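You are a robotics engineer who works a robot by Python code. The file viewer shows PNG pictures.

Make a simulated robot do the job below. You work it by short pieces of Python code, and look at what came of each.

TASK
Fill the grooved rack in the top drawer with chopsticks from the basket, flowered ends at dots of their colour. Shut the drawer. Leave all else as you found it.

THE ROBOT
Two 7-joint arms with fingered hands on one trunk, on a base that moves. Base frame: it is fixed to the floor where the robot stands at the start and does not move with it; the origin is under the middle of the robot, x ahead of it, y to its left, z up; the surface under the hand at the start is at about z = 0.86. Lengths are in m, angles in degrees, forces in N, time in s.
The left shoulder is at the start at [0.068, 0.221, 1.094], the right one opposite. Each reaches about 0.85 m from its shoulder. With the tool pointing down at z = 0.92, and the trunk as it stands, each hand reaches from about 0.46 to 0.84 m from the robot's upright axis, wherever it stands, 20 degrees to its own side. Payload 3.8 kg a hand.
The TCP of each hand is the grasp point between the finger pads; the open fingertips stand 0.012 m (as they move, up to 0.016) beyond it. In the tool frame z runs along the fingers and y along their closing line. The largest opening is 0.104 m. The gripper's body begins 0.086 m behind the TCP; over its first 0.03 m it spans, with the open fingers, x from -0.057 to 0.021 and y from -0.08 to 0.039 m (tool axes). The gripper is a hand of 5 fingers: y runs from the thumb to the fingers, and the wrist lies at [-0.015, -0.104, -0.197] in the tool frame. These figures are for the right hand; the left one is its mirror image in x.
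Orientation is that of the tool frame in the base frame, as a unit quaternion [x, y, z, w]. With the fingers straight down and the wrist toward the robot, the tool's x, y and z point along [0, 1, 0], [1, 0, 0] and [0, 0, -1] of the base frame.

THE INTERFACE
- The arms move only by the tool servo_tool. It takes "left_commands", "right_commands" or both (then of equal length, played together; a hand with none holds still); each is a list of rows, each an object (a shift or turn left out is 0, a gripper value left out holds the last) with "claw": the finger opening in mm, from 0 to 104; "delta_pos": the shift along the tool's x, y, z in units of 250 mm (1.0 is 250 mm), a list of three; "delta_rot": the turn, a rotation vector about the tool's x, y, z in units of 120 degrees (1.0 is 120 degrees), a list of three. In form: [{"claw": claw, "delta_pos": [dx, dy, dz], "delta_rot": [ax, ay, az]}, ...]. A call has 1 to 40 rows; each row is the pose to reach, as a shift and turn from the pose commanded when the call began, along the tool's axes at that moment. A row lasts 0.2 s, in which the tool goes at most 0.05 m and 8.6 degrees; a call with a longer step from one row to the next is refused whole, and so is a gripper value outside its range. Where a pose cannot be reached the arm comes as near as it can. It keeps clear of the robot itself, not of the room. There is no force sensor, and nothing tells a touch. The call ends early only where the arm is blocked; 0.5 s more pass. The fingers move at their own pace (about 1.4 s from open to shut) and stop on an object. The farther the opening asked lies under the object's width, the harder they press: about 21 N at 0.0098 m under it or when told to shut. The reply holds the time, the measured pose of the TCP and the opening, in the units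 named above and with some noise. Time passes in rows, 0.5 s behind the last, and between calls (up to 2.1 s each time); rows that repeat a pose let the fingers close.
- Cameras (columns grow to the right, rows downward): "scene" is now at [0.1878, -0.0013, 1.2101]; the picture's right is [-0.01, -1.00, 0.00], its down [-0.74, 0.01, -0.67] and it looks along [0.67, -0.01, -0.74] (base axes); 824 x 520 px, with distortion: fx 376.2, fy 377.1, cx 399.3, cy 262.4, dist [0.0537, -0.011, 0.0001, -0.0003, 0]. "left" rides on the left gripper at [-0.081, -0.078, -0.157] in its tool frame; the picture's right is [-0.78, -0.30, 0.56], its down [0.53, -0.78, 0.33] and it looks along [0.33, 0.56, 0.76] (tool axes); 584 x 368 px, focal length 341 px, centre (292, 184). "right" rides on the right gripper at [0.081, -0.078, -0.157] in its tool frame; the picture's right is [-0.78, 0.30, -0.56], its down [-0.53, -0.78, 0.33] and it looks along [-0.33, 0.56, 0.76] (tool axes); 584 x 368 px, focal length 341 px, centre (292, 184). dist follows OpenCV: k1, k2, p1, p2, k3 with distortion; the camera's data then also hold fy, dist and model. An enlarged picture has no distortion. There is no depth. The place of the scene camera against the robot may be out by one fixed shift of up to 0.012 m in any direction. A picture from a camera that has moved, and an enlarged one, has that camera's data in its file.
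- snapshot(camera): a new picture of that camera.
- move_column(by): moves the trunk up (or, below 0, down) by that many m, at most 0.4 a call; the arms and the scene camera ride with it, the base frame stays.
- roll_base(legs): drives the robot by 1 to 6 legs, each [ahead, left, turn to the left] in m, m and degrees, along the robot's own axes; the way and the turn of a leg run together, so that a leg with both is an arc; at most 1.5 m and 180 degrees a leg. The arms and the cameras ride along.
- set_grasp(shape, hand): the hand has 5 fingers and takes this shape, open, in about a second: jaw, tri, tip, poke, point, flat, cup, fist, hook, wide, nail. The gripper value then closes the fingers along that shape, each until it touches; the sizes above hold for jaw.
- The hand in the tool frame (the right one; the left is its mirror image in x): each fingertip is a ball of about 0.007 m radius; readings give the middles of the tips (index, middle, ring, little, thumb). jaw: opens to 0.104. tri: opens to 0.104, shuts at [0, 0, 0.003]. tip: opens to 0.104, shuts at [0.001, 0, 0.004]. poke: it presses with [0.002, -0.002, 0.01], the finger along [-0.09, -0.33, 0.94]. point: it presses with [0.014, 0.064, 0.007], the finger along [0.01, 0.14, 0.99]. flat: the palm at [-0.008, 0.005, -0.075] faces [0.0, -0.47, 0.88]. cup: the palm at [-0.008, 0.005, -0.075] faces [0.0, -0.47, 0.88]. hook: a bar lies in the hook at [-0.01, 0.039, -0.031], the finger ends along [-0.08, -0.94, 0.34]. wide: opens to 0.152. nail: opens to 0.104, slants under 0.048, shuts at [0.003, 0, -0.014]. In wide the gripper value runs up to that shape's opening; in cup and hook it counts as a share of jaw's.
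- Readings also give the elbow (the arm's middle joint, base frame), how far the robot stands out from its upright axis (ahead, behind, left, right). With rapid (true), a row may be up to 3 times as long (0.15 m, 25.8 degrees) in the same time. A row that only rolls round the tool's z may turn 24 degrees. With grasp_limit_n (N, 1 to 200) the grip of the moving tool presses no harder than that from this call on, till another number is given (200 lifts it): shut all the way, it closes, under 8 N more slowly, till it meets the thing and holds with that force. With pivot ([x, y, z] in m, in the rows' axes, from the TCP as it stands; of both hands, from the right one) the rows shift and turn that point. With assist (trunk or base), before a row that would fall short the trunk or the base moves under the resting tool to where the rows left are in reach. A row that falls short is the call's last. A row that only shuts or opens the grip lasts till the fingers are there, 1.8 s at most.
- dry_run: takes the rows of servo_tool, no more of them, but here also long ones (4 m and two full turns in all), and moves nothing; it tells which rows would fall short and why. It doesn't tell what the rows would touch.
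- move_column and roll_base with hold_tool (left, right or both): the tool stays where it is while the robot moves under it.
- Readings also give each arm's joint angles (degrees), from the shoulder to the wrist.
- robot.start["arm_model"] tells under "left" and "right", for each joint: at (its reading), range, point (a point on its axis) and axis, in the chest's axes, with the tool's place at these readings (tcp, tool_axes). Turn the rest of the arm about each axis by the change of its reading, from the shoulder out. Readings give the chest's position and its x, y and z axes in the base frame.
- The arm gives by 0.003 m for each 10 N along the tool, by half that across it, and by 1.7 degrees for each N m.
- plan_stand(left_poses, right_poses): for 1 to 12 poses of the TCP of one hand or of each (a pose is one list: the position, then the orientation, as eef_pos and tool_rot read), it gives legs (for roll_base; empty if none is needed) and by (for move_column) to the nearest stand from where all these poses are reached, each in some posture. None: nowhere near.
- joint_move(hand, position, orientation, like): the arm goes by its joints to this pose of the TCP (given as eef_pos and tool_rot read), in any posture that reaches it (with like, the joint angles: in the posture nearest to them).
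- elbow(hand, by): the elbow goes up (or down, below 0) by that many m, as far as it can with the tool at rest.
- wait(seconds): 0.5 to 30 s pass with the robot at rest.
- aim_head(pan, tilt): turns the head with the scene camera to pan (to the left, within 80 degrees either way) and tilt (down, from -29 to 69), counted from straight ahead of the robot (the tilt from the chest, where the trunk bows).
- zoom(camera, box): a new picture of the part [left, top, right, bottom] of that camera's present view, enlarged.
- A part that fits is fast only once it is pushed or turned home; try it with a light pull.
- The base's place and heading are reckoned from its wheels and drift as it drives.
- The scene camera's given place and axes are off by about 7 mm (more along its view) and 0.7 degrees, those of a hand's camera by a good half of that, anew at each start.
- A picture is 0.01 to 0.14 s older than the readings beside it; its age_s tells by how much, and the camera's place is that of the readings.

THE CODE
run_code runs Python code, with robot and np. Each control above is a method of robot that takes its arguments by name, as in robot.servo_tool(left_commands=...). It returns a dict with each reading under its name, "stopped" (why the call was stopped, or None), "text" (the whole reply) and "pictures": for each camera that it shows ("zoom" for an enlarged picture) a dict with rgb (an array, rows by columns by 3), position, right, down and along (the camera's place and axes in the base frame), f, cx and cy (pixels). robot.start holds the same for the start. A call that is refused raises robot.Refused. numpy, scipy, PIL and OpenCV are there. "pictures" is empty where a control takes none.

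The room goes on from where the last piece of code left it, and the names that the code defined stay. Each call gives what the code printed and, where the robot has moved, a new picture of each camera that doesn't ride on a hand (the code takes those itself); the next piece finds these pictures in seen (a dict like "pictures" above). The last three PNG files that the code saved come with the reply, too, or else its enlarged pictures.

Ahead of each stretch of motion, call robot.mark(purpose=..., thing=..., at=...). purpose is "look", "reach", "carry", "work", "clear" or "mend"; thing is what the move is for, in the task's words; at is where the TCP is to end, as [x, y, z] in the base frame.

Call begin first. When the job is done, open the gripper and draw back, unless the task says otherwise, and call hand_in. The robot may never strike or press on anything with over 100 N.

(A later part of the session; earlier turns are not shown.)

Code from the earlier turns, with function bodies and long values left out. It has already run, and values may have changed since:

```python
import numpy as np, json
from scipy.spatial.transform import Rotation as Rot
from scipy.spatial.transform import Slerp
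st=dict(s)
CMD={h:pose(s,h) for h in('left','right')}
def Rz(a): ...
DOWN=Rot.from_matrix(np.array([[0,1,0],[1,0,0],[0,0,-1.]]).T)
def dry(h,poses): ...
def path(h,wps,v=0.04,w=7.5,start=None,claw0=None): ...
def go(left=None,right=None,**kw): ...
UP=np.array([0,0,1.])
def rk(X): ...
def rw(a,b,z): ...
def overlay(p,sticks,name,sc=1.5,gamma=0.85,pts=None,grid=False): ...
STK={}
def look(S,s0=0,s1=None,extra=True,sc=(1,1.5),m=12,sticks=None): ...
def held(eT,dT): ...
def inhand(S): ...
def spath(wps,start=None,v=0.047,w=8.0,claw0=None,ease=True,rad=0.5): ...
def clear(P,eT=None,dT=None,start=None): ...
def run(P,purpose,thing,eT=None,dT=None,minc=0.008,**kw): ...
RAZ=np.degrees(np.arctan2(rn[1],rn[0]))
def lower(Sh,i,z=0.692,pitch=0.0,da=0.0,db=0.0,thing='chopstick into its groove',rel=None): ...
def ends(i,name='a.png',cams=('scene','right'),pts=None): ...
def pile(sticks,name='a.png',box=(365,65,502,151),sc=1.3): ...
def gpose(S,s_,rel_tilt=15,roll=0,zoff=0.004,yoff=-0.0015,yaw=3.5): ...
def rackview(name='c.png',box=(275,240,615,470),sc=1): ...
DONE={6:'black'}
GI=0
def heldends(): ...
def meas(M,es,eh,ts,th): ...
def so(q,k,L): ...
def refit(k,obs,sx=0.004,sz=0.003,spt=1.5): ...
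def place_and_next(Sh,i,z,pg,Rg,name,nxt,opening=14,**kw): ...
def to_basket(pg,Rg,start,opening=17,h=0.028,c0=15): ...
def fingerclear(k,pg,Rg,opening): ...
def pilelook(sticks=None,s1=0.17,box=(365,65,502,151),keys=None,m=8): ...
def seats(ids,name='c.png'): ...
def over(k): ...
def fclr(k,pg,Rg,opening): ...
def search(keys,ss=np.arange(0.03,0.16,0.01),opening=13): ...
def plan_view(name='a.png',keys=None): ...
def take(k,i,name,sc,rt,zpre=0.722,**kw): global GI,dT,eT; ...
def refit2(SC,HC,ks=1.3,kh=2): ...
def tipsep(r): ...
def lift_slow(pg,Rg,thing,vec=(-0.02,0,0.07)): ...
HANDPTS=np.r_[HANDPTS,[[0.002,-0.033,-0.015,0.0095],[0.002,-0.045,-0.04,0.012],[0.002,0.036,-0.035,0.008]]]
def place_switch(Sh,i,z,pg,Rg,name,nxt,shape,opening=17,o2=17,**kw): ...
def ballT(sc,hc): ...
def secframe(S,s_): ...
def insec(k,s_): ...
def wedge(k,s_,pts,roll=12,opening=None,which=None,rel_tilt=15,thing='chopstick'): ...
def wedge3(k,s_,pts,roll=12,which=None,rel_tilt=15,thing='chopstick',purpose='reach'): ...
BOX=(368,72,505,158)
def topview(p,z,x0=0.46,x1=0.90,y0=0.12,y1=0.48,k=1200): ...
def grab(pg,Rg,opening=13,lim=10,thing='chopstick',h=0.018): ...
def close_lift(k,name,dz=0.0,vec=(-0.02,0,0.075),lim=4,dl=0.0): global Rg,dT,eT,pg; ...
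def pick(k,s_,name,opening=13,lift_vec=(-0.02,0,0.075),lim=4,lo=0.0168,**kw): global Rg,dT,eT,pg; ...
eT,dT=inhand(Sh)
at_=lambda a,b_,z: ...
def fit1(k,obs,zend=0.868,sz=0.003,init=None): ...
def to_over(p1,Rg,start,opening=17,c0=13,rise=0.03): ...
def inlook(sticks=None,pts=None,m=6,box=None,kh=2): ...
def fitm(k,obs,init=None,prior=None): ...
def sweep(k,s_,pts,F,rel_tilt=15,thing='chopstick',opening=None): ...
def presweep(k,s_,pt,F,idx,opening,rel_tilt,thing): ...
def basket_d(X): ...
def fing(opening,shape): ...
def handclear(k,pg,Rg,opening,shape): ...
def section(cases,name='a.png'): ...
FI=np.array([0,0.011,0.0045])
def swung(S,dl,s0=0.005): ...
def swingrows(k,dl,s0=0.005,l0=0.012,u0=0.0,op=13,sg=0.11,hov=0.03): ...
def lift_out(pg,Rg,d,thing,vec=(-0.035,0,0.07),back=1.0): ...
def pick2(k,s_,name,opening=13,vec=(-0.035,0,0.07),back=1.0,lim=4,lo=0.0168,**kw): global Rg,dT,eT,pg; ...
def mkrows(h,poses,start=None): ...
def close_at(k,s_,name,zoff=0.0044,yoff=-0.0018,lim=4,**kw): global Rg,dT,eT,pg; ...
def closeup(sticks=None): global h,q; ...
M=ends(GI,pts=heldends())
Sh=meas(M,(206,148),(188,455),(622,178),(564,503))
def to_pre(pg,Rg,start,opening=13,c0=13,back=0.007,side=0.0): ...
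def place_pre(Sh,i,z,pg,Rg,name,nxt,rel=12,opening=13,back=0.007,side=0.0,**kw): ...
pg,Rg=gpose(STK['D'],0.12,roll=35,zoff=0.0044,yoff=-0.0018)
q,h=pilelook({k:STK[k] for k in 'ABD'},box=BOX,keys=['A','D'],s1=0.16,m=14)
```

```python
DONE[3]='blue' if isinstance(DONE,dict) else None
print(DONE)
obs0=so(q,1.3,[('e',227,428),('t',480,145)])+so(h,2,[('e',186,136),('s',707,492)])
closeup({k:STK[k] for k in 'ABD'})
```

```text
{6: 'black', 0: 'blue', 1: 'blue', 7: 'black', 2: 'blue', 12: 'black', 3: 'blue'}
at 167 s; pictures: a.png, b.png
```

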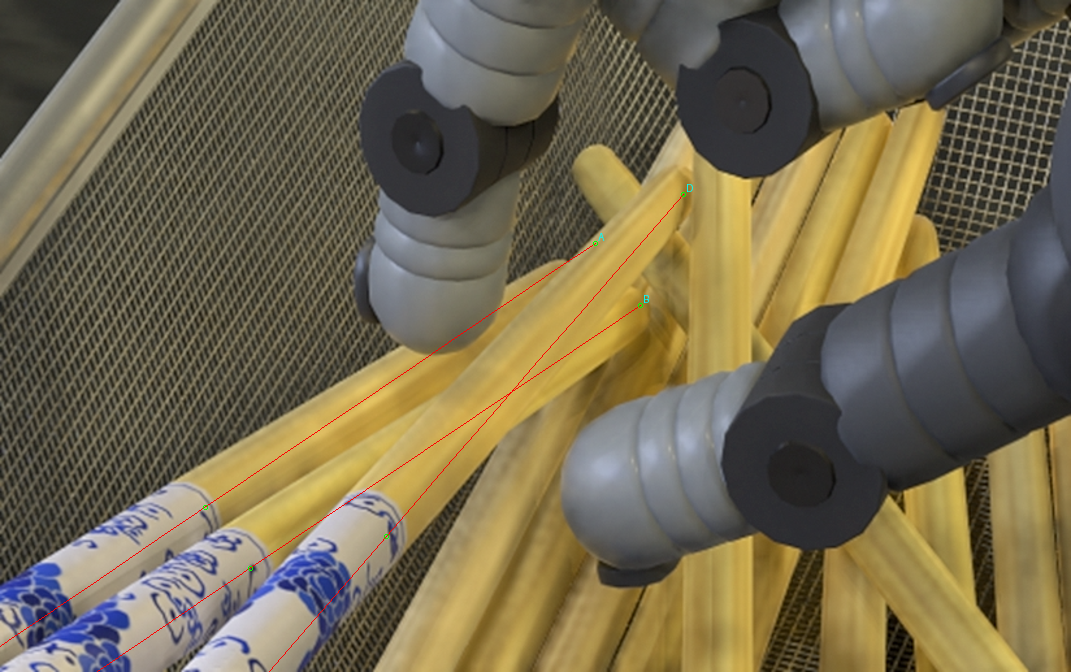

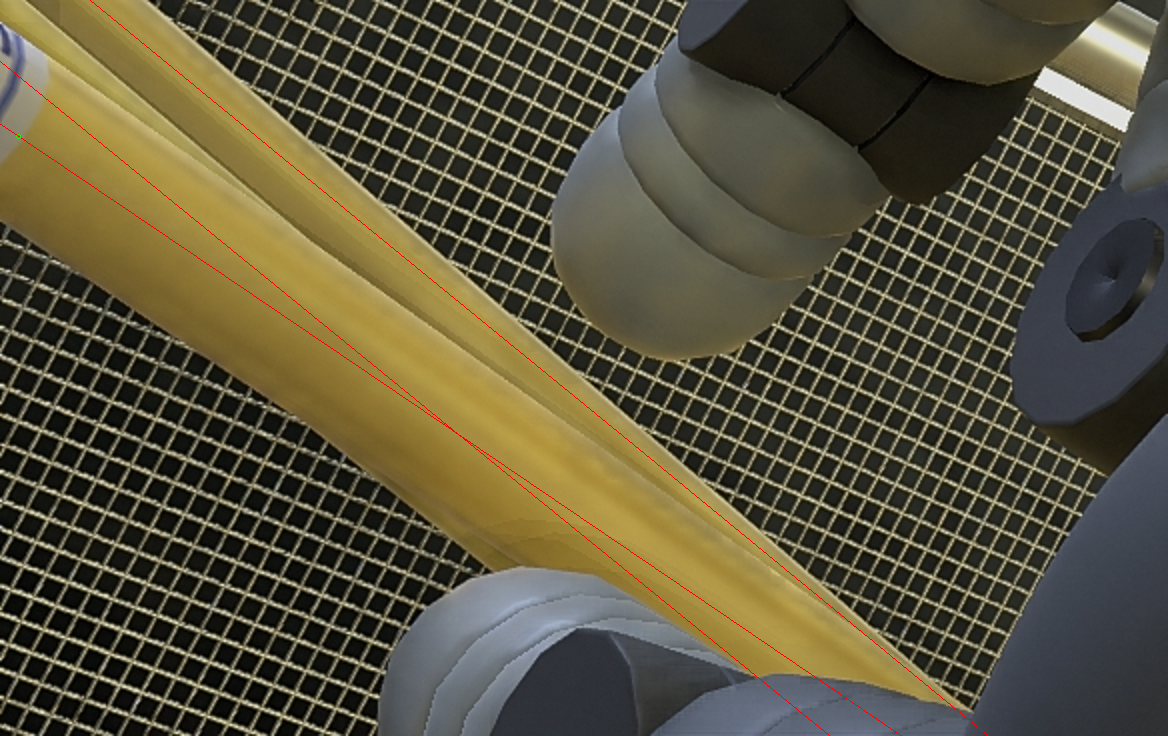

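```python
def diff(k,bi_,bt_,SC,HC,obs0=(),prior=None):
    global BM
    bi=ballT(*bi_);bt=ballT(*bt_)
    fitm(k,list(obs0)+so(q,1.3,[('o',*x) for x in SC]*2)+so(h,2,[('o',*x) for x in HC]*2),prior=prior)
    e_,d_=inhand(STK[k]);BM=(bi+bt)/2;s_=(BM-e_)@d_;print('mid',BM,'stick-mid',e_+d_*s_-BM,round(s_,4))
diff('D',((436,286),(688,222)),((632,492),(520,705)),[(379,519),(466,419),(581,290)],[(100,192),(300,325),(600,535)],obs0)
print(st['right_fingertips']);print(insec('D',0.12))
overlay(q,{k:STK[k] for k in 'ABD'},'a.png',1.3)
```

```text
[0.6247 0.3666 0.9392] [0.0, 0.0] tool [-0.001   0.0109  0.0043]
[0.616  0.344  0.9254] [0.0002, 0.0002] tool [-0.0003 -0.0169  0.0027]
D end [0.5061 0.3782 0.9493] az -7.1 pitch -12.5 L 0.2590 cost 7.5 tip [0.7571 0.3471 0.8932]
in tool: dir [-0.9638  0.0617  0.2593] yaw 3.7 tilt 15.0 grip at 0.1158 nearest [ 0.0039 -0.0009  0.0147]
mid [-0.0007 -0.003   0.0035] stick-mid [0.0033 0.0022 0.0116] 0.1171
[[0.0011, 0.0134, 0.0035], [-0.0085, -0.0035, -0.0473], [-0.0247, -0.0071, -0.0553], [-0.0358, -0.0082, -0.0624], [-0.0003, -0.015, 0.003]]
{'A': (np.float64(14.3), np.float64(-1.6)), 'B': (np.float64(5.5), np.float64(-3.5)), 'G': (np.float64(-37.1), np.float64(-40.3)), 'L1': (np.float64(5.9), np.float64(-39.8)), 'L2': (np.float64(-0.3), np.float64(-46.2)), 'L3': (np.float64(-8.2), np.float64(-47.8)), 'L4': (np.float64(-17.2), np.float64(-47.9)), 'L5': (np.float64(-25.0), np.float64(-51.2))}
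at 167 s; pictures: a.png
```

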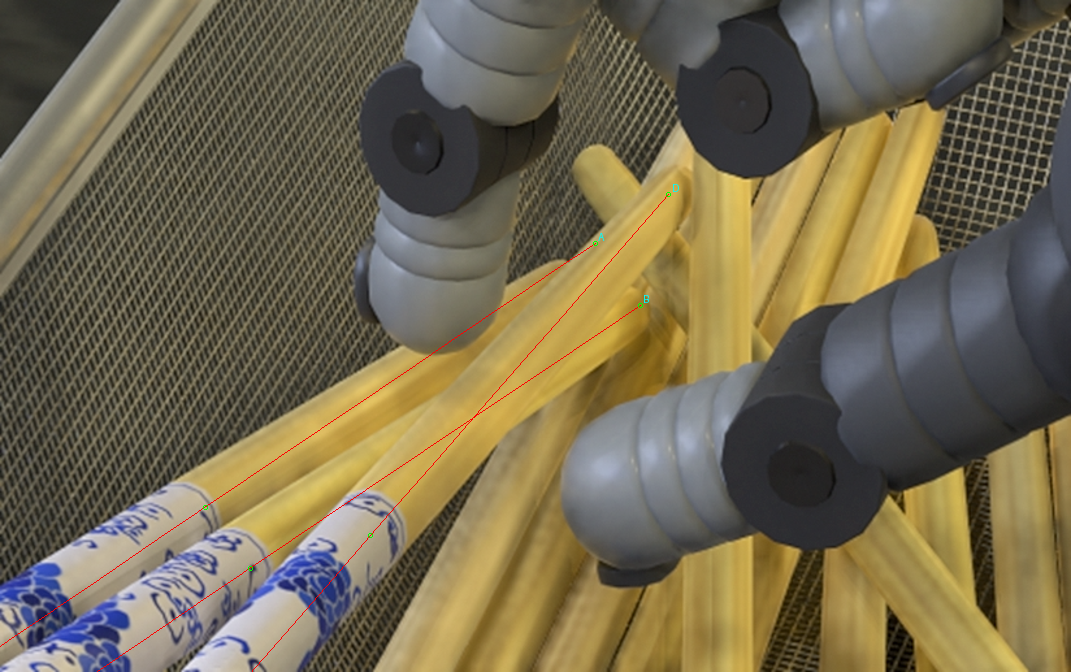

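```python
r=close_at('D',0.118,'blue chopstick',zoff=0.0037,yoff=-0.0025,roll=35)
closeup({'D':STK['D']})
```

```text
right at [0.6211 0.3635 0.9274] err [ 0.0005 -0.0006 -0.0008] rot err [-0.01 -0.08  0.26] gap 0.0064 q [85.8, 62.7, -77.2, 70.4, 144.9, -37.6, -66.5] elbow [0.3001, -0.0042, 1.0587]
t 168.4 stopped None
sep 0.0193 [0.0017, 0.0092, 0.0032] [-0.0003, -0.01, 0.0035]
at 168 s; pictures: scene, a.png, b.png
```

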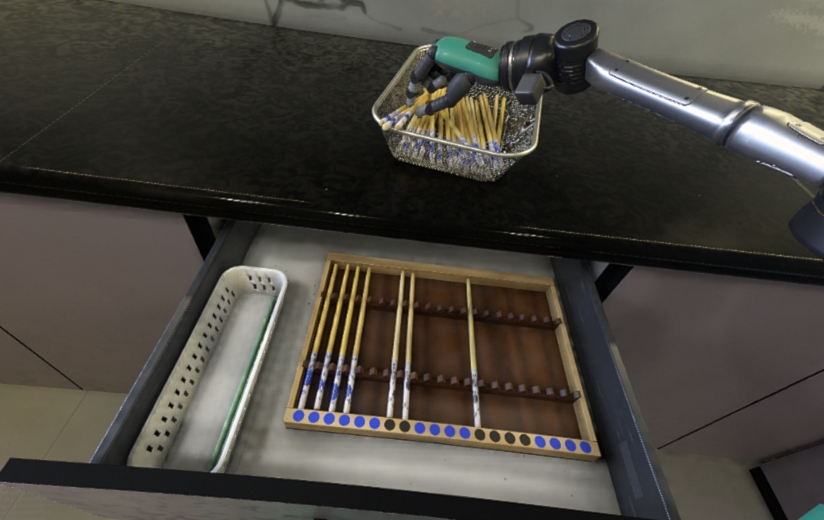

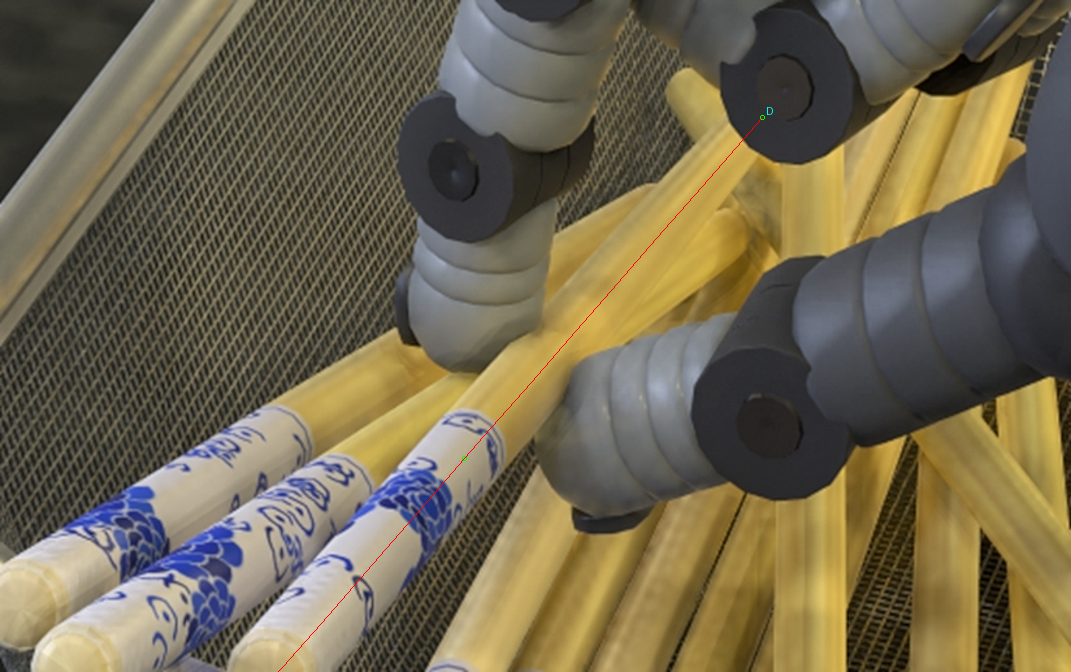

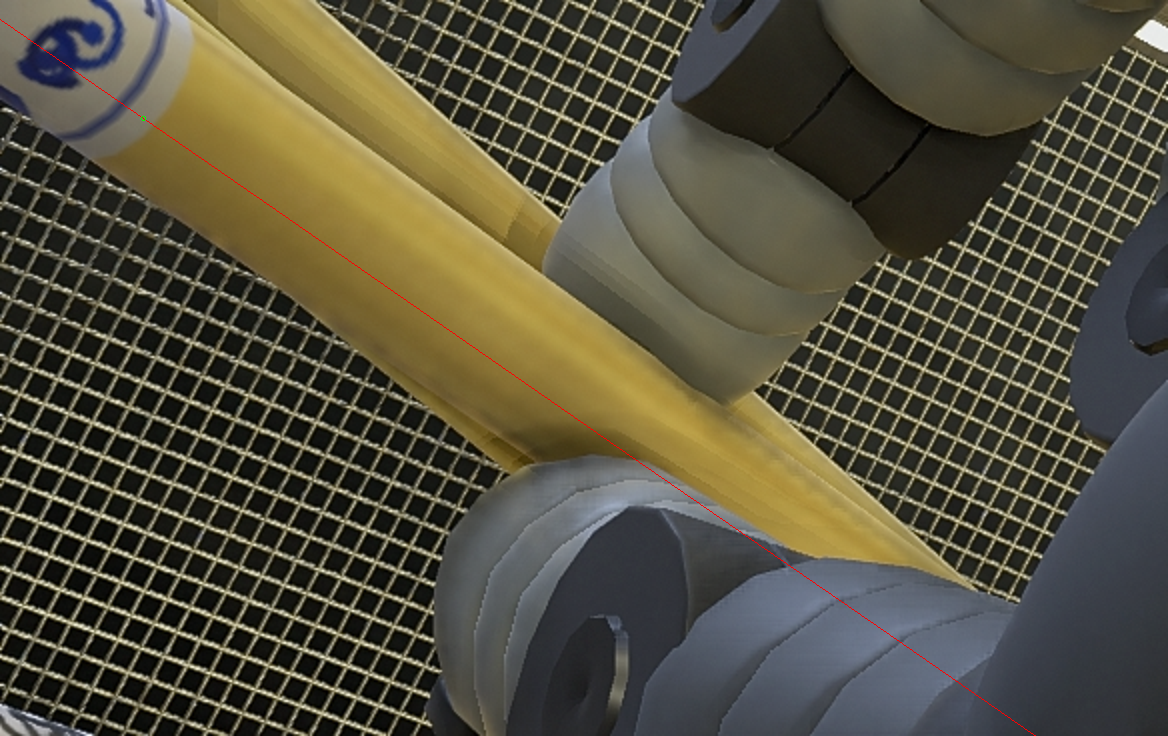

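```python
def lift_out(pg,Rg,d,thing,vec=(-0.035,0,0.07),back=1.0,R2=None,lat=0.0):
    vec=np.array(vec,float);l=np.cross(UP,d);l/=np.linalg.norm(l)
    robot.mark(purpose='carry',thing=thing,at=[float(v) for v in pg+vec])
    P=[(pg-d*b*back+UP*z+l*lat*z,Rg,0) for b,z in((0.005,0.003),(0.011,0.009),(0.016,0.018))]
    P+=path('right',[(pg+vec,R2 or Rg,0)],start=P[-1][:2],claw0=0,v=0.02)
    r=go(right=P);print('sep',round(tipsep(r),4));return r
S=STK['D'];R2=Rot.from_rotvec(S['d']*np.radians(-20))*Rg
r=lift_out(pg,Rg,S['d'],'blue chopstick',(-0.05,-0.005,0.07),back=0.6,R2=R2,lat=-0.2)
V=look(held(eT,dT))
```

```text
right at [0.5705 0.3601 0.9968] err [-0.0001  0.001  -0.0014] rot err [-0.25  0.11  0.05] gap 0.0063 q [107.0, 63.1, -86.2, 79.3, 116.9, -54.8, -35.8] elbow [0.3012, -0.0052, 1.1112]
t 170.3 stopped None
sep 0.0193
at 170 s; pictures: scene, a.png, b.png
```

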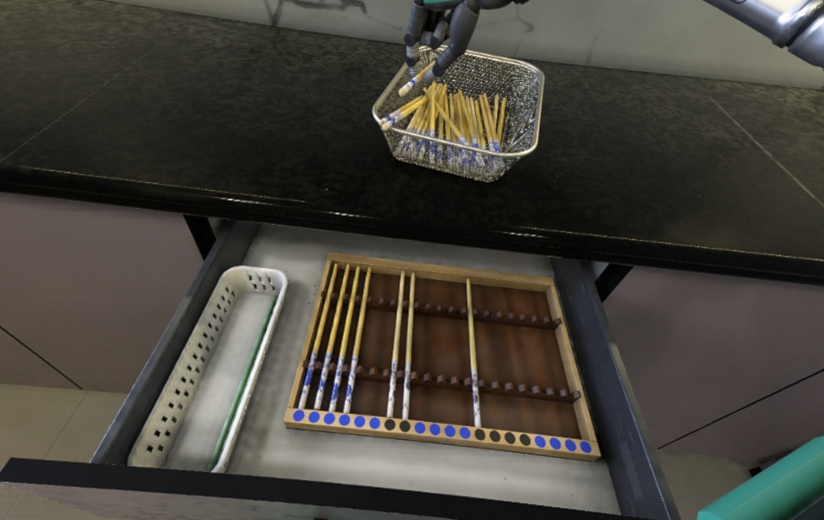

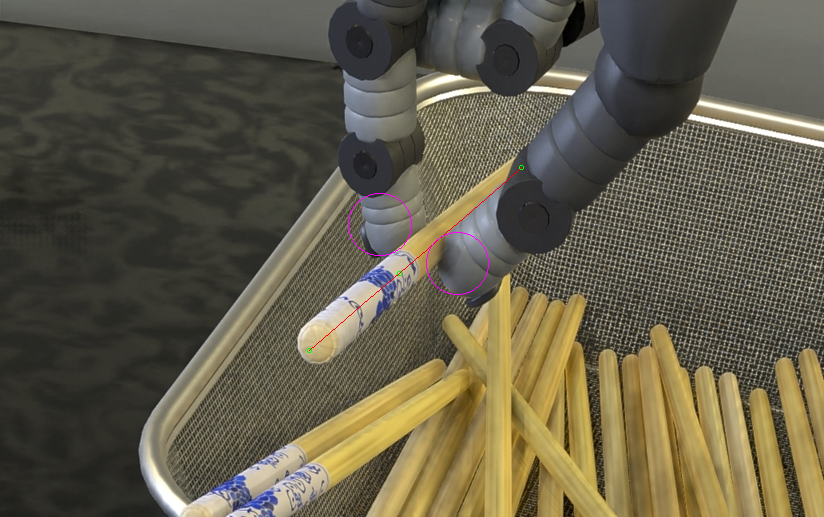

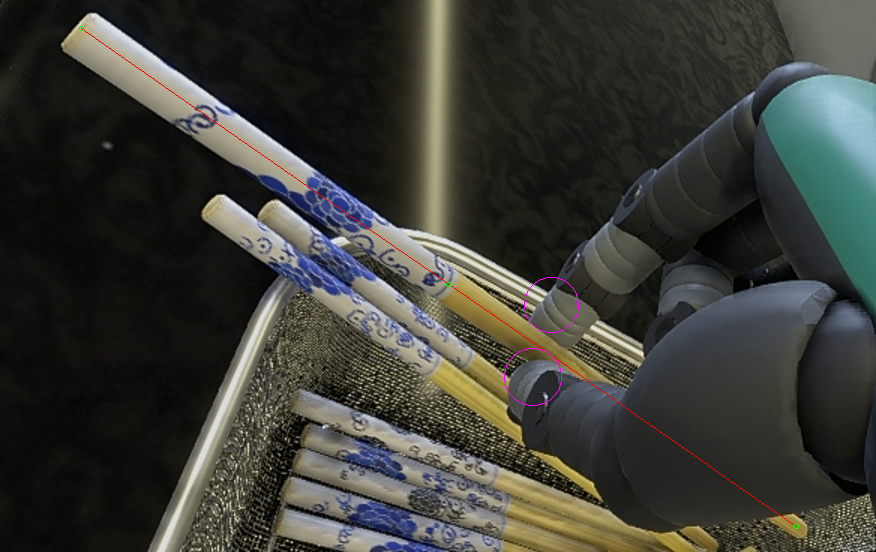

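```python
r=take('D',4,'blue chopstick',[('e',318,344),('s',402,268),('o',500,182)],[('e',77,33),('s',447,288),('t',803,531)],roll=8,rollmid=6)
if r: print('sep',round(tipsep(r),4))
```

```text
D end [0.4553 0.3712 1.0195] az -7.2 pitch -12.1 L 0.2590 cost 2.5 tip [0.7065 0.3396 0.965 ]
in tool: dir [-0.9659  0.0608  0.2517] yaw 3.6 tilt 14.6 grip at 0.1178 nearest [ 0.0005 -0.0031  0.0028]
15 rows {'hand-rim': 0.024, 'stick-counter': 0.019, 'stick-rim': 0.019} every row is in reach
right at [0.3433 0.3744 0.724 ] err [ 0.0004 -0.0009 -0.0012] rot err [-0.26  0.06 -0.07] gap 0.0055 q [81.4, 71.9, -104.6, 122.5, 38.9, -22.1, 14.0] elbow [0.2682, -0.0457, 1.0528]
t 173.7 stopped None
sep 0.0193
at 174 s; pictures: scene
```

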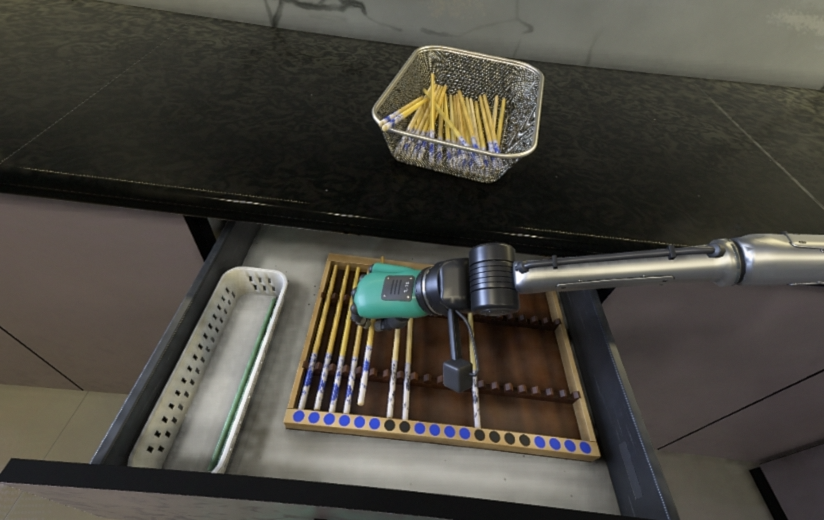

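```python
M=ends(GI,pts=heldends());q=pile({k:STK[k] for k in 'ABGP'},'b.png',box=(372,66,509,152))
```

```text
at 174 s; pictures: a.png, b.png
```

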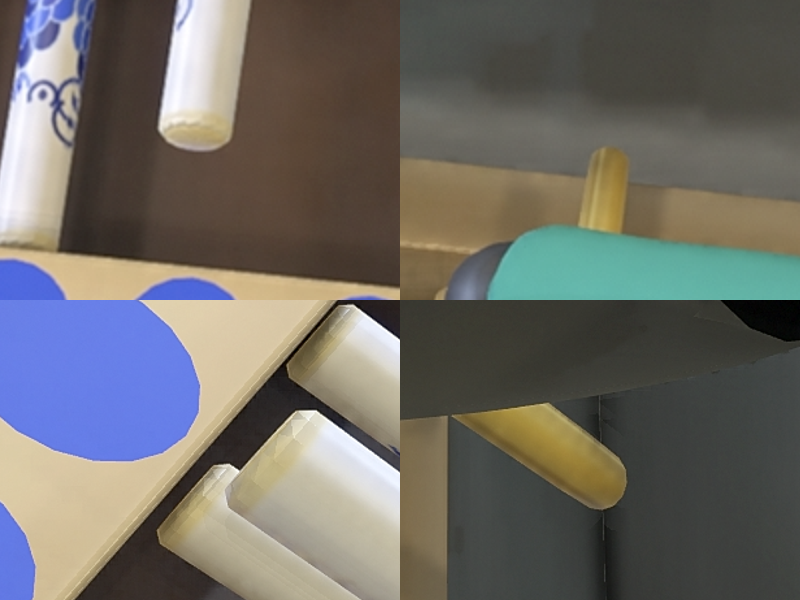

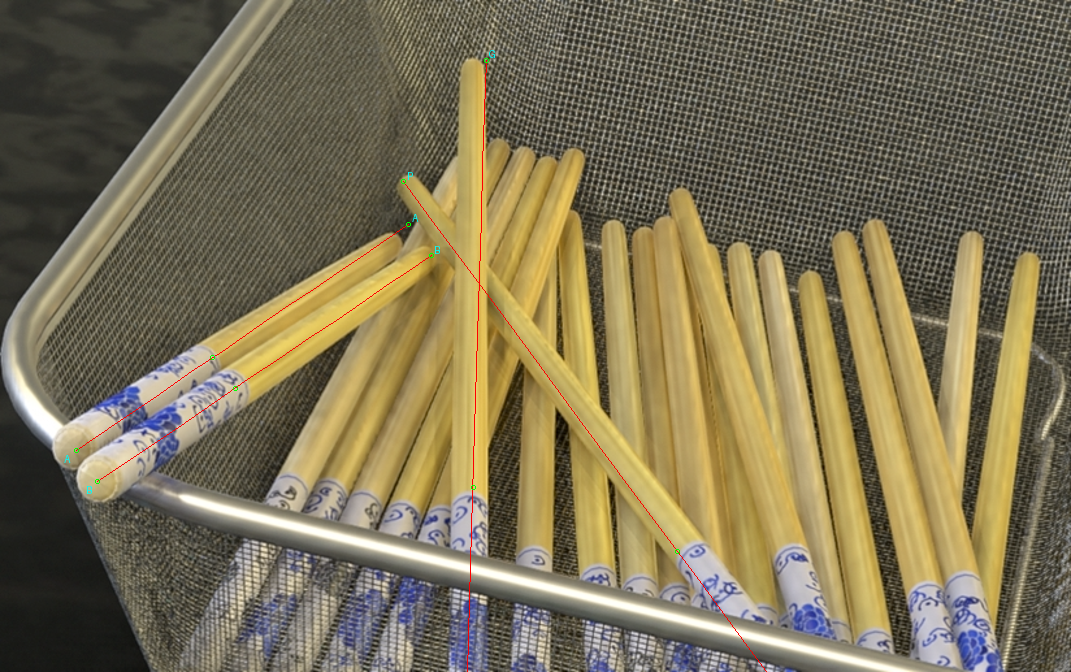

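```python
Sh=meas(M,(195,133),(264,457),(610,157),(610,487))
def place(Sh,i,z,name,rel=12,**kw):
    P=lower(Sh,i,z,thing=name+' into its groove',**kw);p,R,_=P[-1]
    r=go(right=P+[(p,R,rel)]);return (p+UP*0.008,R,rel)
a,R1,P2,S2=swingrows('B',0.045,s0=0.003,hov=0.013)
P0=place(Sh,4,0.696,'blue chopstick',pitch=-3)
p,R=P0[:2];q_=rk(p);g_=rk(a);Rm=Rz(RAZ-4)*Rz(90)*DOWN;Rm2=Slerp([0,1],Rot.concatenate([Rm,R1]))(0.6);bb=lambda u:q_[1]+(g_[1]-q_[1])*u
P=[P0]+spath([(p+UP*0.03,R,12,0.035),(rw(0.115,bb(0.2),0.86),Rm,13),(rw(0.15,bb(0.5),0.94),Rm,13),(rw(0.245,bb(0.9),1.0),Rm2,13),(a+[-0.004,0,0.036],R1,13,0.035),(a+UP*0.018,R1,13,0.025)],start=P0[:2],claw0=12)+P2
for p,R,c in P[-20:]: print(np.round(p,4),handclear('B',p,R,13,'tip'))
print(clear(P),dry('right',P).split('\n')[0])
```

```text
end [ 0.0128 -0.0786  0.723 ] 0.0006 tip [ 0.2697 -0.082   0.7222] 0.0012 L 0.2569 fit [ 0.0123 -0.0786  0.7231] [ 0.2713 -0.0819  0.7218] cost 3.4 groove b -0.0797
turn [-0.1  2.7  0.7] shift [-0.0016  0.0006 -0.0265]
right at [0.3405 0.3751 0.6972] err [-0.0009 -0.0006 -0.0022] rot err [ 0.02 -0.17  0.07] gap 0.0117 q [79.7, 69.4, -106.2, 118.0, 41.8, -17.9, 11.3] elbow [0.2768, -0.037, 1.0397]
t 175.8 stopped None
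[0.3629 0.3807 0.9339] {'basket': '98(13)'}
[0.3959 0.384  0.9602] {'basket': '79(13)'}
[0.4325 0.3876 0.9834] {'basket': '69(5)'}
[0.4676 0.391  0.9982] {'basket': '53(9)'}
[0.4924 0.3933 0.9895] {'basket': '33(9)'}
[0.4958 0.3933 0.9775] {'basket': '21(9)'}
[0.4958 0.3933 0.9675] {'basket': '14(9)'}
[0.4958 0.3933 0.9605] {'A': '0.5', 'basket': '9(5)'}
[0.4958 0.3888 0.9593] {'A': '-1.2', 'basket': '8(5)'}
[0.4956 0.3797 0.9589] {'A': '1.5', 'basket': '6(0)'}
[0.4955 0.3684 0.9583] {'basket': '5(5)'}
[0.4954 0.357  0.9578] {'basket': '3(5)'}
[0.4953 0.3502 0.9575] {'basket': '2(5)'}
[0.4952 0.348  0.9574] {'basket': '2(5)'}
[0.4952 0.3495 0.9654] {'basket': '6(9)'}
[0.5081 0.3499 0.9721] {'basket': '10(9)'}
[0.5326 0.3502 0.9651] {'basket': '18(0)'}
[0.5574 0.3505 0.9564] {'basket': '36(0)'}
[0.5823 0.3507 0.9477] {'basket': '29(10)'}
[0.5955 0.3509 0.9431] {'basket': '25(10)'}
{'hand-counter': 0.038, 'hand-rim': -0.009} every row is in reach
at 176 s; pictures: scene
```

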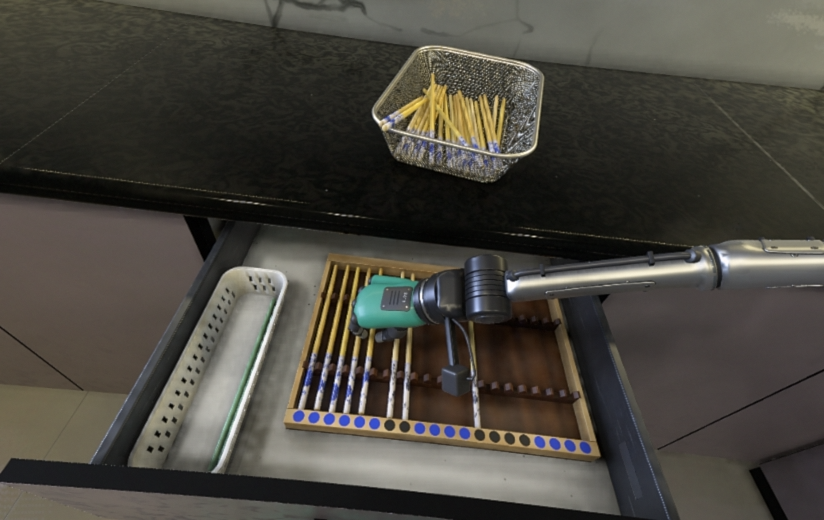

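```python
def swingrows(k,dl,s0=0.004,l0=0.012,u0=0.001,op=13,sg=0.11,hov=0.013,roll=-10,roll2=8,ds=0.002):
    S=STK[k];S2=swung(S,dl);X0,l,u=secframe(S,s0);_,R1=gpose(S,s0,roll=roll*0.5);_,R2=gpose(S2,sg,roll=roll);pg,R3=gpose(S2,sg,roll=roll2)
    X1,l2,u2=secframe(S2,s0+ds)
    a=X0+l*l0+u*u0-R1.apply(FI);b=X1+l2*0.0105+u2*u0-R2.apply(FI)
    Rm=Slerp([0,1],Rot.concatenate([R1,R2]))
    P=[(a+UP*0.008,R1,op),(a+UP*0.001,R1,op)]+[(a+(b-a)*t,Rm(t),op) for t in(0.12,0.36,0.66,0.9,1)]+[(b+l2*0.0015+UP*0.008,R2,op)]
    P+=spath([(b+l2*0.002+UP*0.021+S2['d']*0.01,R2,op,0.03),(pg-R3.apply([0,0,hov+0.008]),R3,op,0.03),(pg-R3.apply([0,0,hov]),R3,op,0.012)],start=P[-1][:2],claw0=op)
    return a,R1,P,S2
def to_hook(a,R1,P0,c=13):
    p,R=P0[:2];q_=rk(p);g_=rk(a);Rm=Rz(RAZ-4)*Rz(90)*DOWN;Rm2=Slerp([0,1],Rot.concatenate([Rm,R1]))(0.6);bb=lambda u:q_[1]+(g_[1]-q_[1])*u
    return [P0]+spath([(p+UP*0.03,R,P0[2],0.035),(rw(0.115,bb(0.2),0.86),Rm,c),(rw(0.15,bb(0.5),0.94),Rm,c),(rw(0.245,bb(0.9),1.0),Rm2,c),(a+[-0.004,0,0.036],R1,c,0.035),(a+UP*0.018,R1,c,0.025)],start=P0[:2],claw0=P0[2])
a,R1,P2,S2=swingrows('B',0.036,s0=0.003,sg=0.113)
P=to_hook(a,R1,P0)+P2
print(len(P),[handclear('B',p,R,13,'tip') for p,R,c in P[-17:]])
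t=dry('right',P).split('\n')[0];print(t)
if t.startswith('every') and len(P)<=40:
    robot.mark(purpose='reach',thing='blue chopstick on the basket rim',at=[float(v) for v in P[-1][0]])
    r=go(right=P);STK['B']=S2
    q,h=pilelook({k:STK[k] for k in 'ABG'},box=BOX,keys=['A','B'],s1=0.15,m=10);seats([3,4])
```

```text
26 [{'basket': '54(9)'}, {'basket': '35(9)'}, {'basket': '23(9)'}, {'basket': '16(9)'}, {'A': '0.7', 'basket': '11(5)'}, {'A': '-0.9', 'basket': '9(0)'}, {'A': '1.8', 'basket': '7(0)'}, {'basket': '6(0)'}, {'basket': '6(0)'}, {'basket': '6(0)'}, {'basket': '12(0)'}, {'basket': '15(4)'}, {'basket': '19(0)'}, {'basket': '35(0)'}, {'basket': '32(0)'}, {'basket': '30(2)'}, {'basket': '27(2)'}]
every row is in reach
right at [0.597 0.354 0.941] err [-0.0015  0.0013 -0.0016] rot err [0.18 0.   0.04] gap 0.0119 q [102.3, 52.7, -86.6, 60.1, 121.5, -63.9, -50.9] elbow [0.3223, 0.0458, 1.1019]
t 181.4 stopped None
at 181 s; pictures: scene, a.png, b.png, c.png
```

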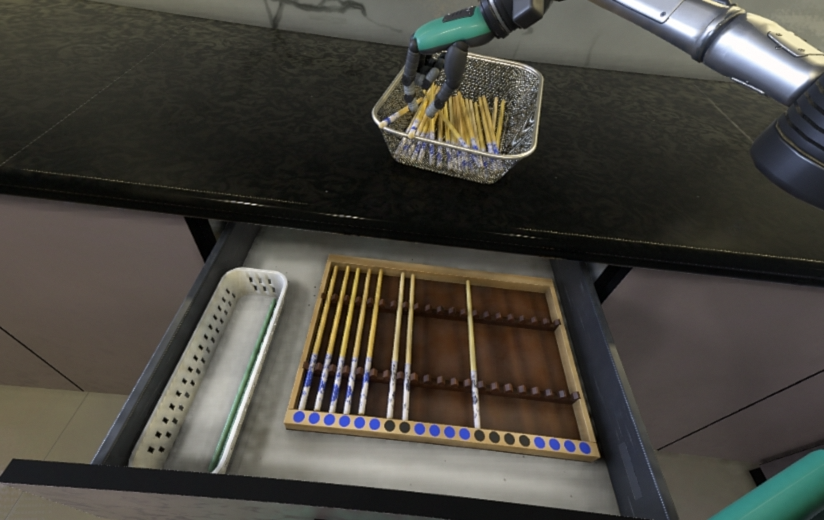

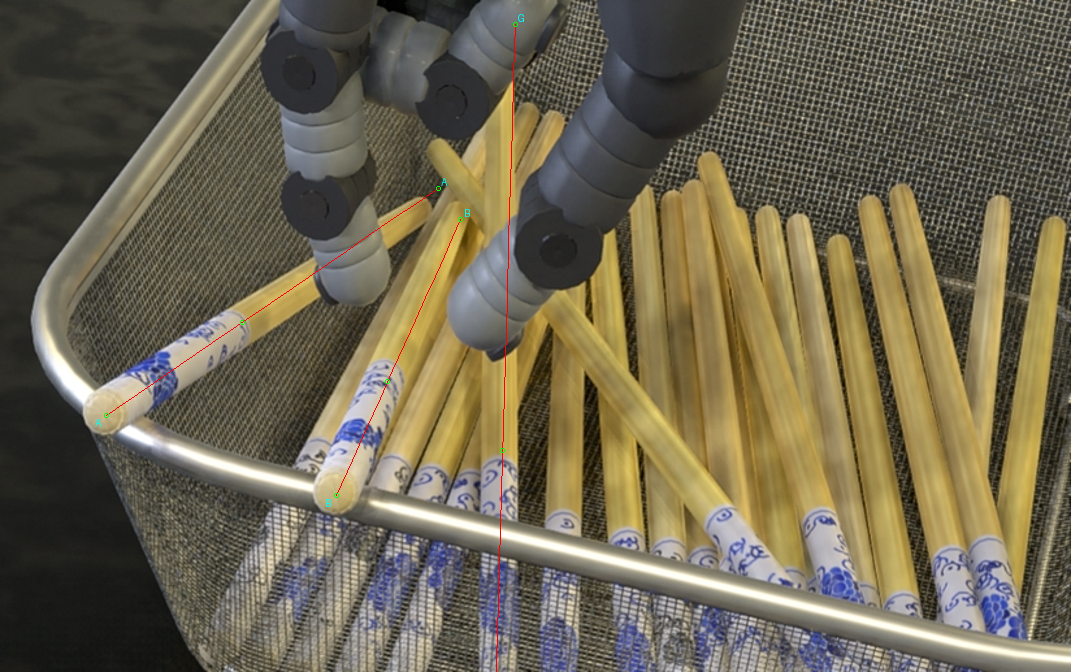

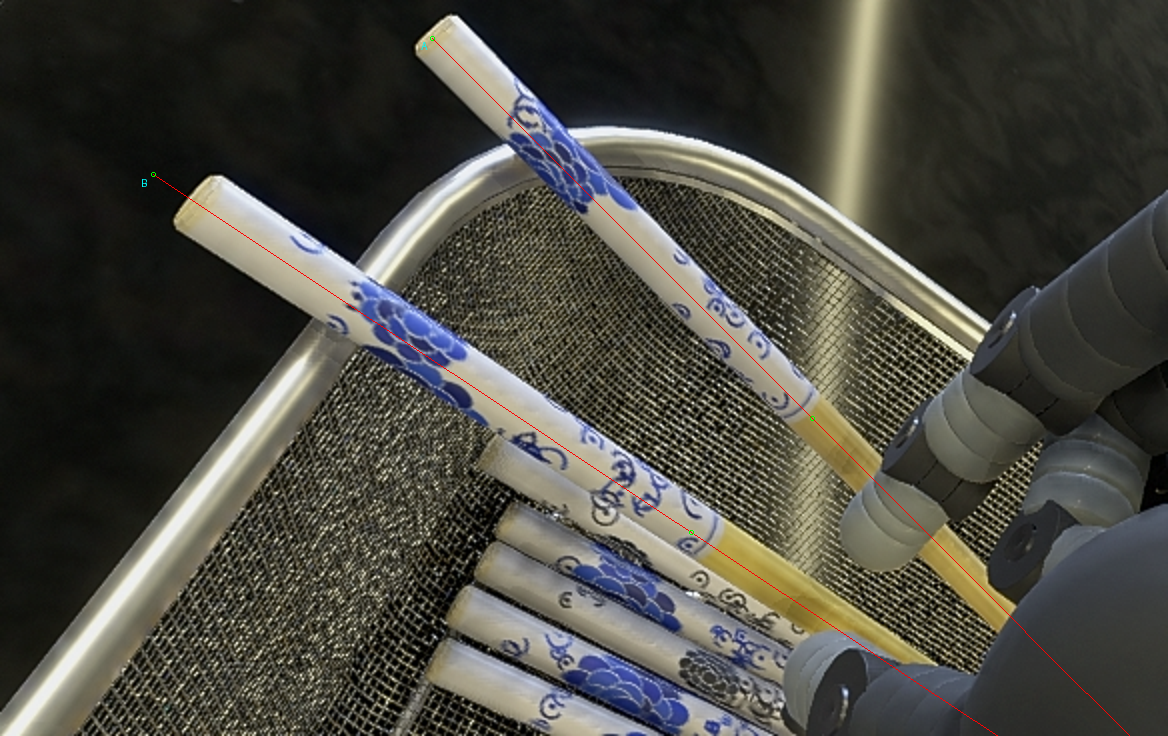

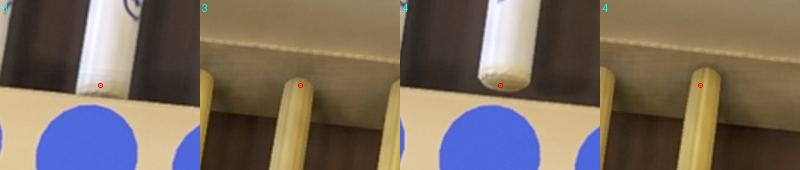

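```python
DONE[4]='blue'
obs0=so(q,1.3,[('e',337,492),('t',454,211)])+so(h,2,[('e',198,202),('s',713,540)])
refit2({'A':[('e',104,412),('s',238,323),('t',423,208)]},{'A':[('e',436,34),('s',806,409),('o',990,595)]})
fitm('B',obs0)
closeup({k:STK[k] for k in 'B'})
```

```text
A end [0.5074 0.3991 0.9534] az -9.5 pitch -15.8 L 0.2590 cost 0.8 tip [0.7531 0.3579 0.8829]
B end [0.4938 0.3575 0.953 ] az -1.7 pitch -14.7 L 0.2590 cost 0.1 tip [0.7442 0.3501 0.8871]
at 181 s; pictures: a.png, b.png
```

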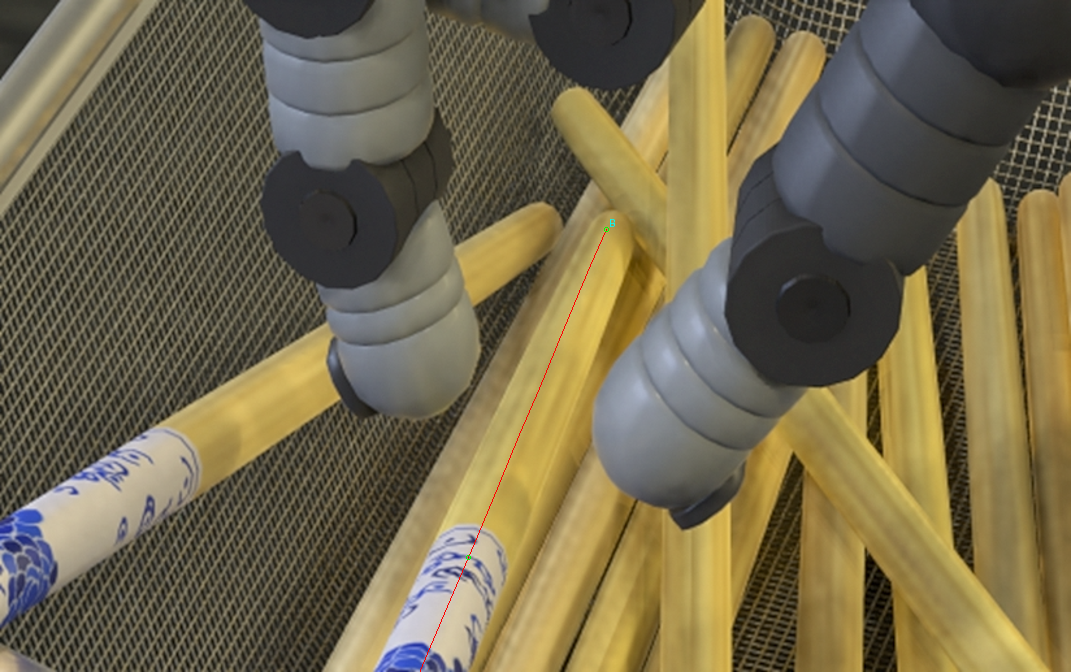

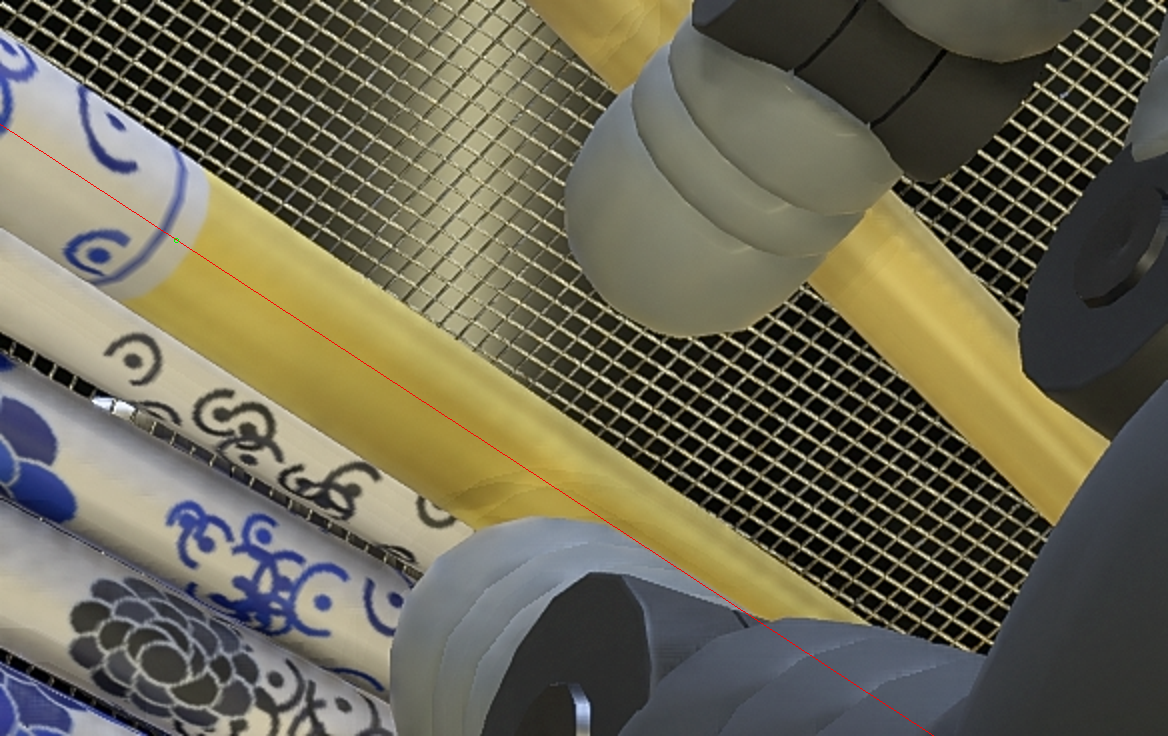

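```python
diff('B',((408,347),(700,200)),((665,435),(530,657)),[(470,545),(428,660),(534,400)],[(210,264),(450,426),(700,594)],obs0)
print(insec('B',0.113))
r=close_at('B',0.113,'blue chopstick',zoff=float(np.clip(BM[2],0.003,0.005)),yoff=float(BM[1]*0.5-0.001),roll=8)
if 0.0183<tipsep(r)<0.0215:
    r=lift_out(pg,Rg,STK['B']['d'],'blue chopstick',(-0.045,0,0.07));V=look(held(eT,dT))
else: closeup({'B':STK['B']})
```

```text
[0.601  0.3648 0.939 ] [0.0003, 0.0003] tool [-0.0009  0.0119  0.005 ]
[0.5968 0.3388 0.9363] [0.0005, 0.0005] tool [-0.0001 -0.0146  0.0045]
B end [0.4938 0.3575 0.9528] az -1.7 pitch -14.7 L 0.2590 cost 1.2 tip [0.7442 0.3501 0.8869]
in tool: dir [-0.9651  0.0678  0.2529] yaw 4.0 tilt 14.7 grip at 0.104 nearest [ 0.0042 -0.0007  0.0163]
mid [-0.0005 -0.0014  0.0048] stick-mid [0.0032 0.0008 0.012 ] 0.1056
{'A': (np.float64(28.6), np.float64(1.6)), 'G': (np.float64(-27.9), np.float64(-43.4)), 'L1': (np.float64(18.4), np.float64(-39.8)), 'L2': (np.float64(13.0), np.float64(-48.1)), 'L3': (np.float64(5.0), np.float64(-49.7)), 'L4': (np.float64(-4.3), np.float64(-49.7)), 'L5': (np.float64(-12.3), np.float64(-53.6))}
right at [0.6023 0.3561 0.9282] err [-0.0009  0.0007 -0.0007] rot err [ 0.15 -0.24  0.23] gap 0.0049 q [102.2, 51.6, -89.0, 58.1, 123.7, -62.5, -53.7] elbow [0.3238, 0.0509, 1.0999]
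t 183.3 stopped None
sep 0.0177 [0.0012, 0.0086, 0.0042] [-0.0007, -0.0089, 0.0027]
at 183 s; pictures: scene, a.png, b.png
```

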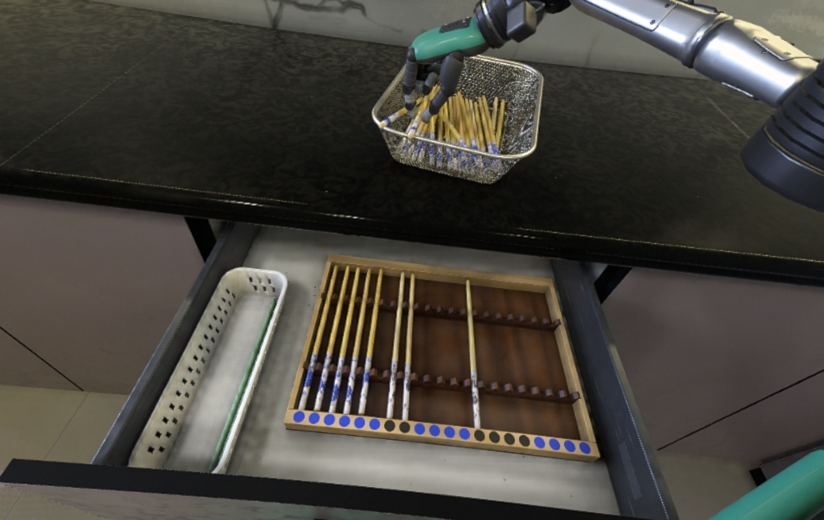

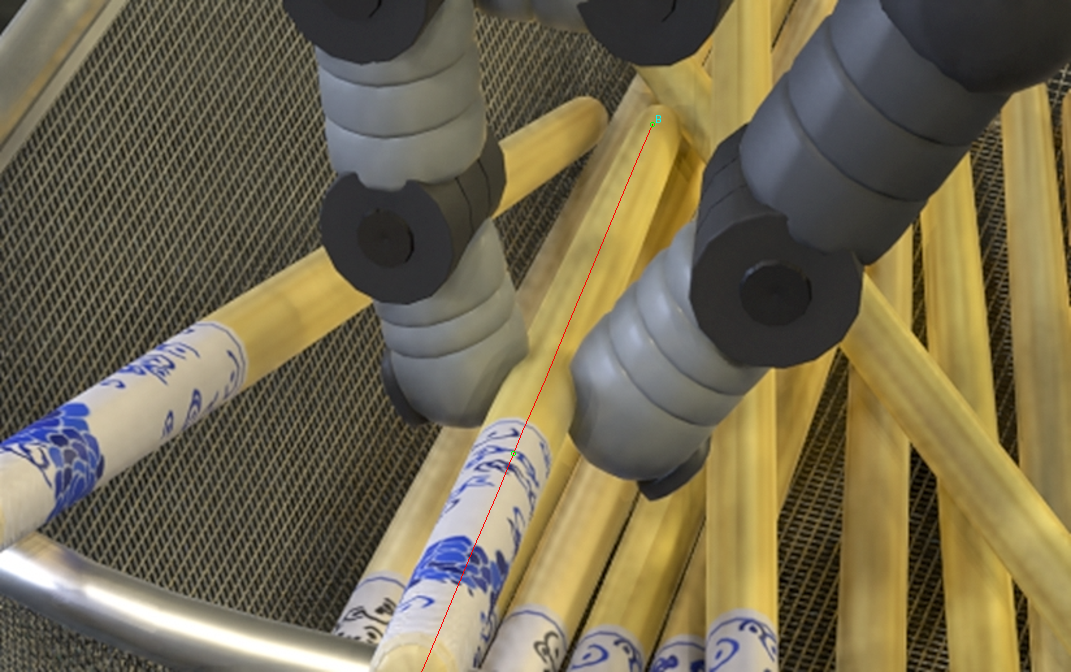

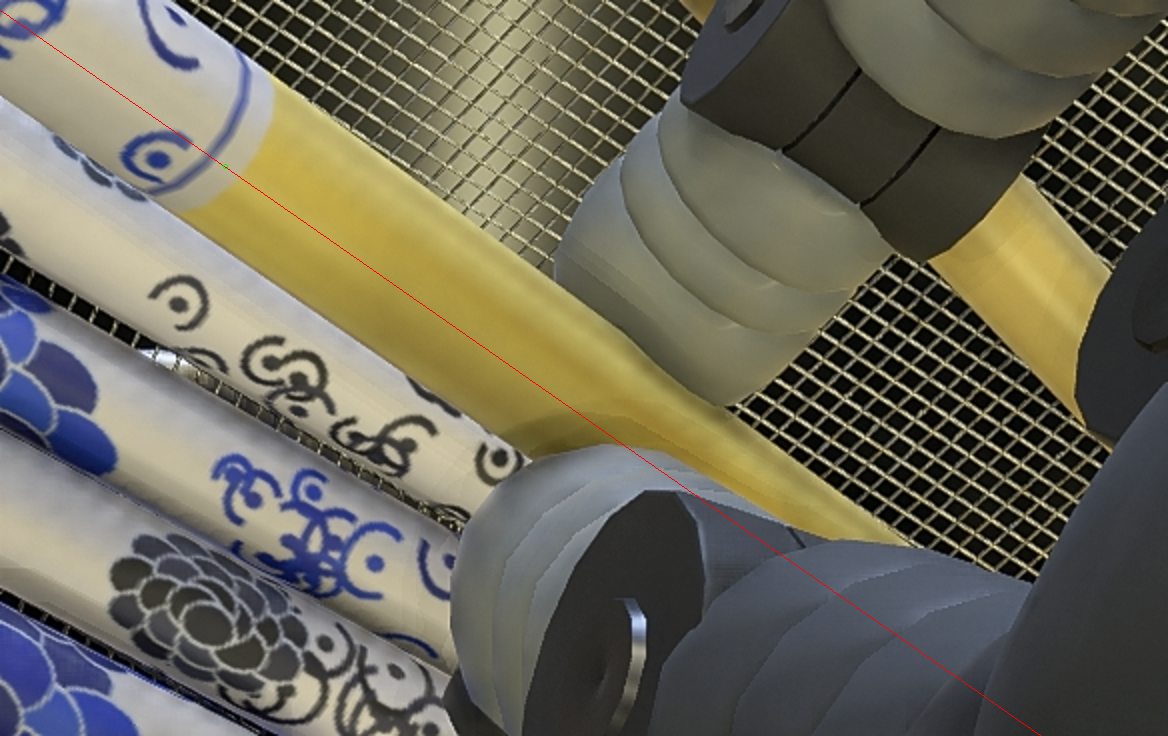

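```python
r=lift_out(pg,Rg,STK['B']['d'],'blue chopstick',(-0.045,0,0.07));V=look(held(eT,dT))
```

```text
right at [0.556  0.3555 0.9985] err [-0.0022  0.0001 -0.0004] rot err [0.05 0.   0.13] gap 0.0056 q [109.0, 58.6, -87.1, 73.5, 118.7, -65.5, -40.5] elbow [0.3122, 0.0162, 1.1234]
t 185.0 stopped None
sep 0.0177
at 185 s; pictures: scene, a.png, b.png
```

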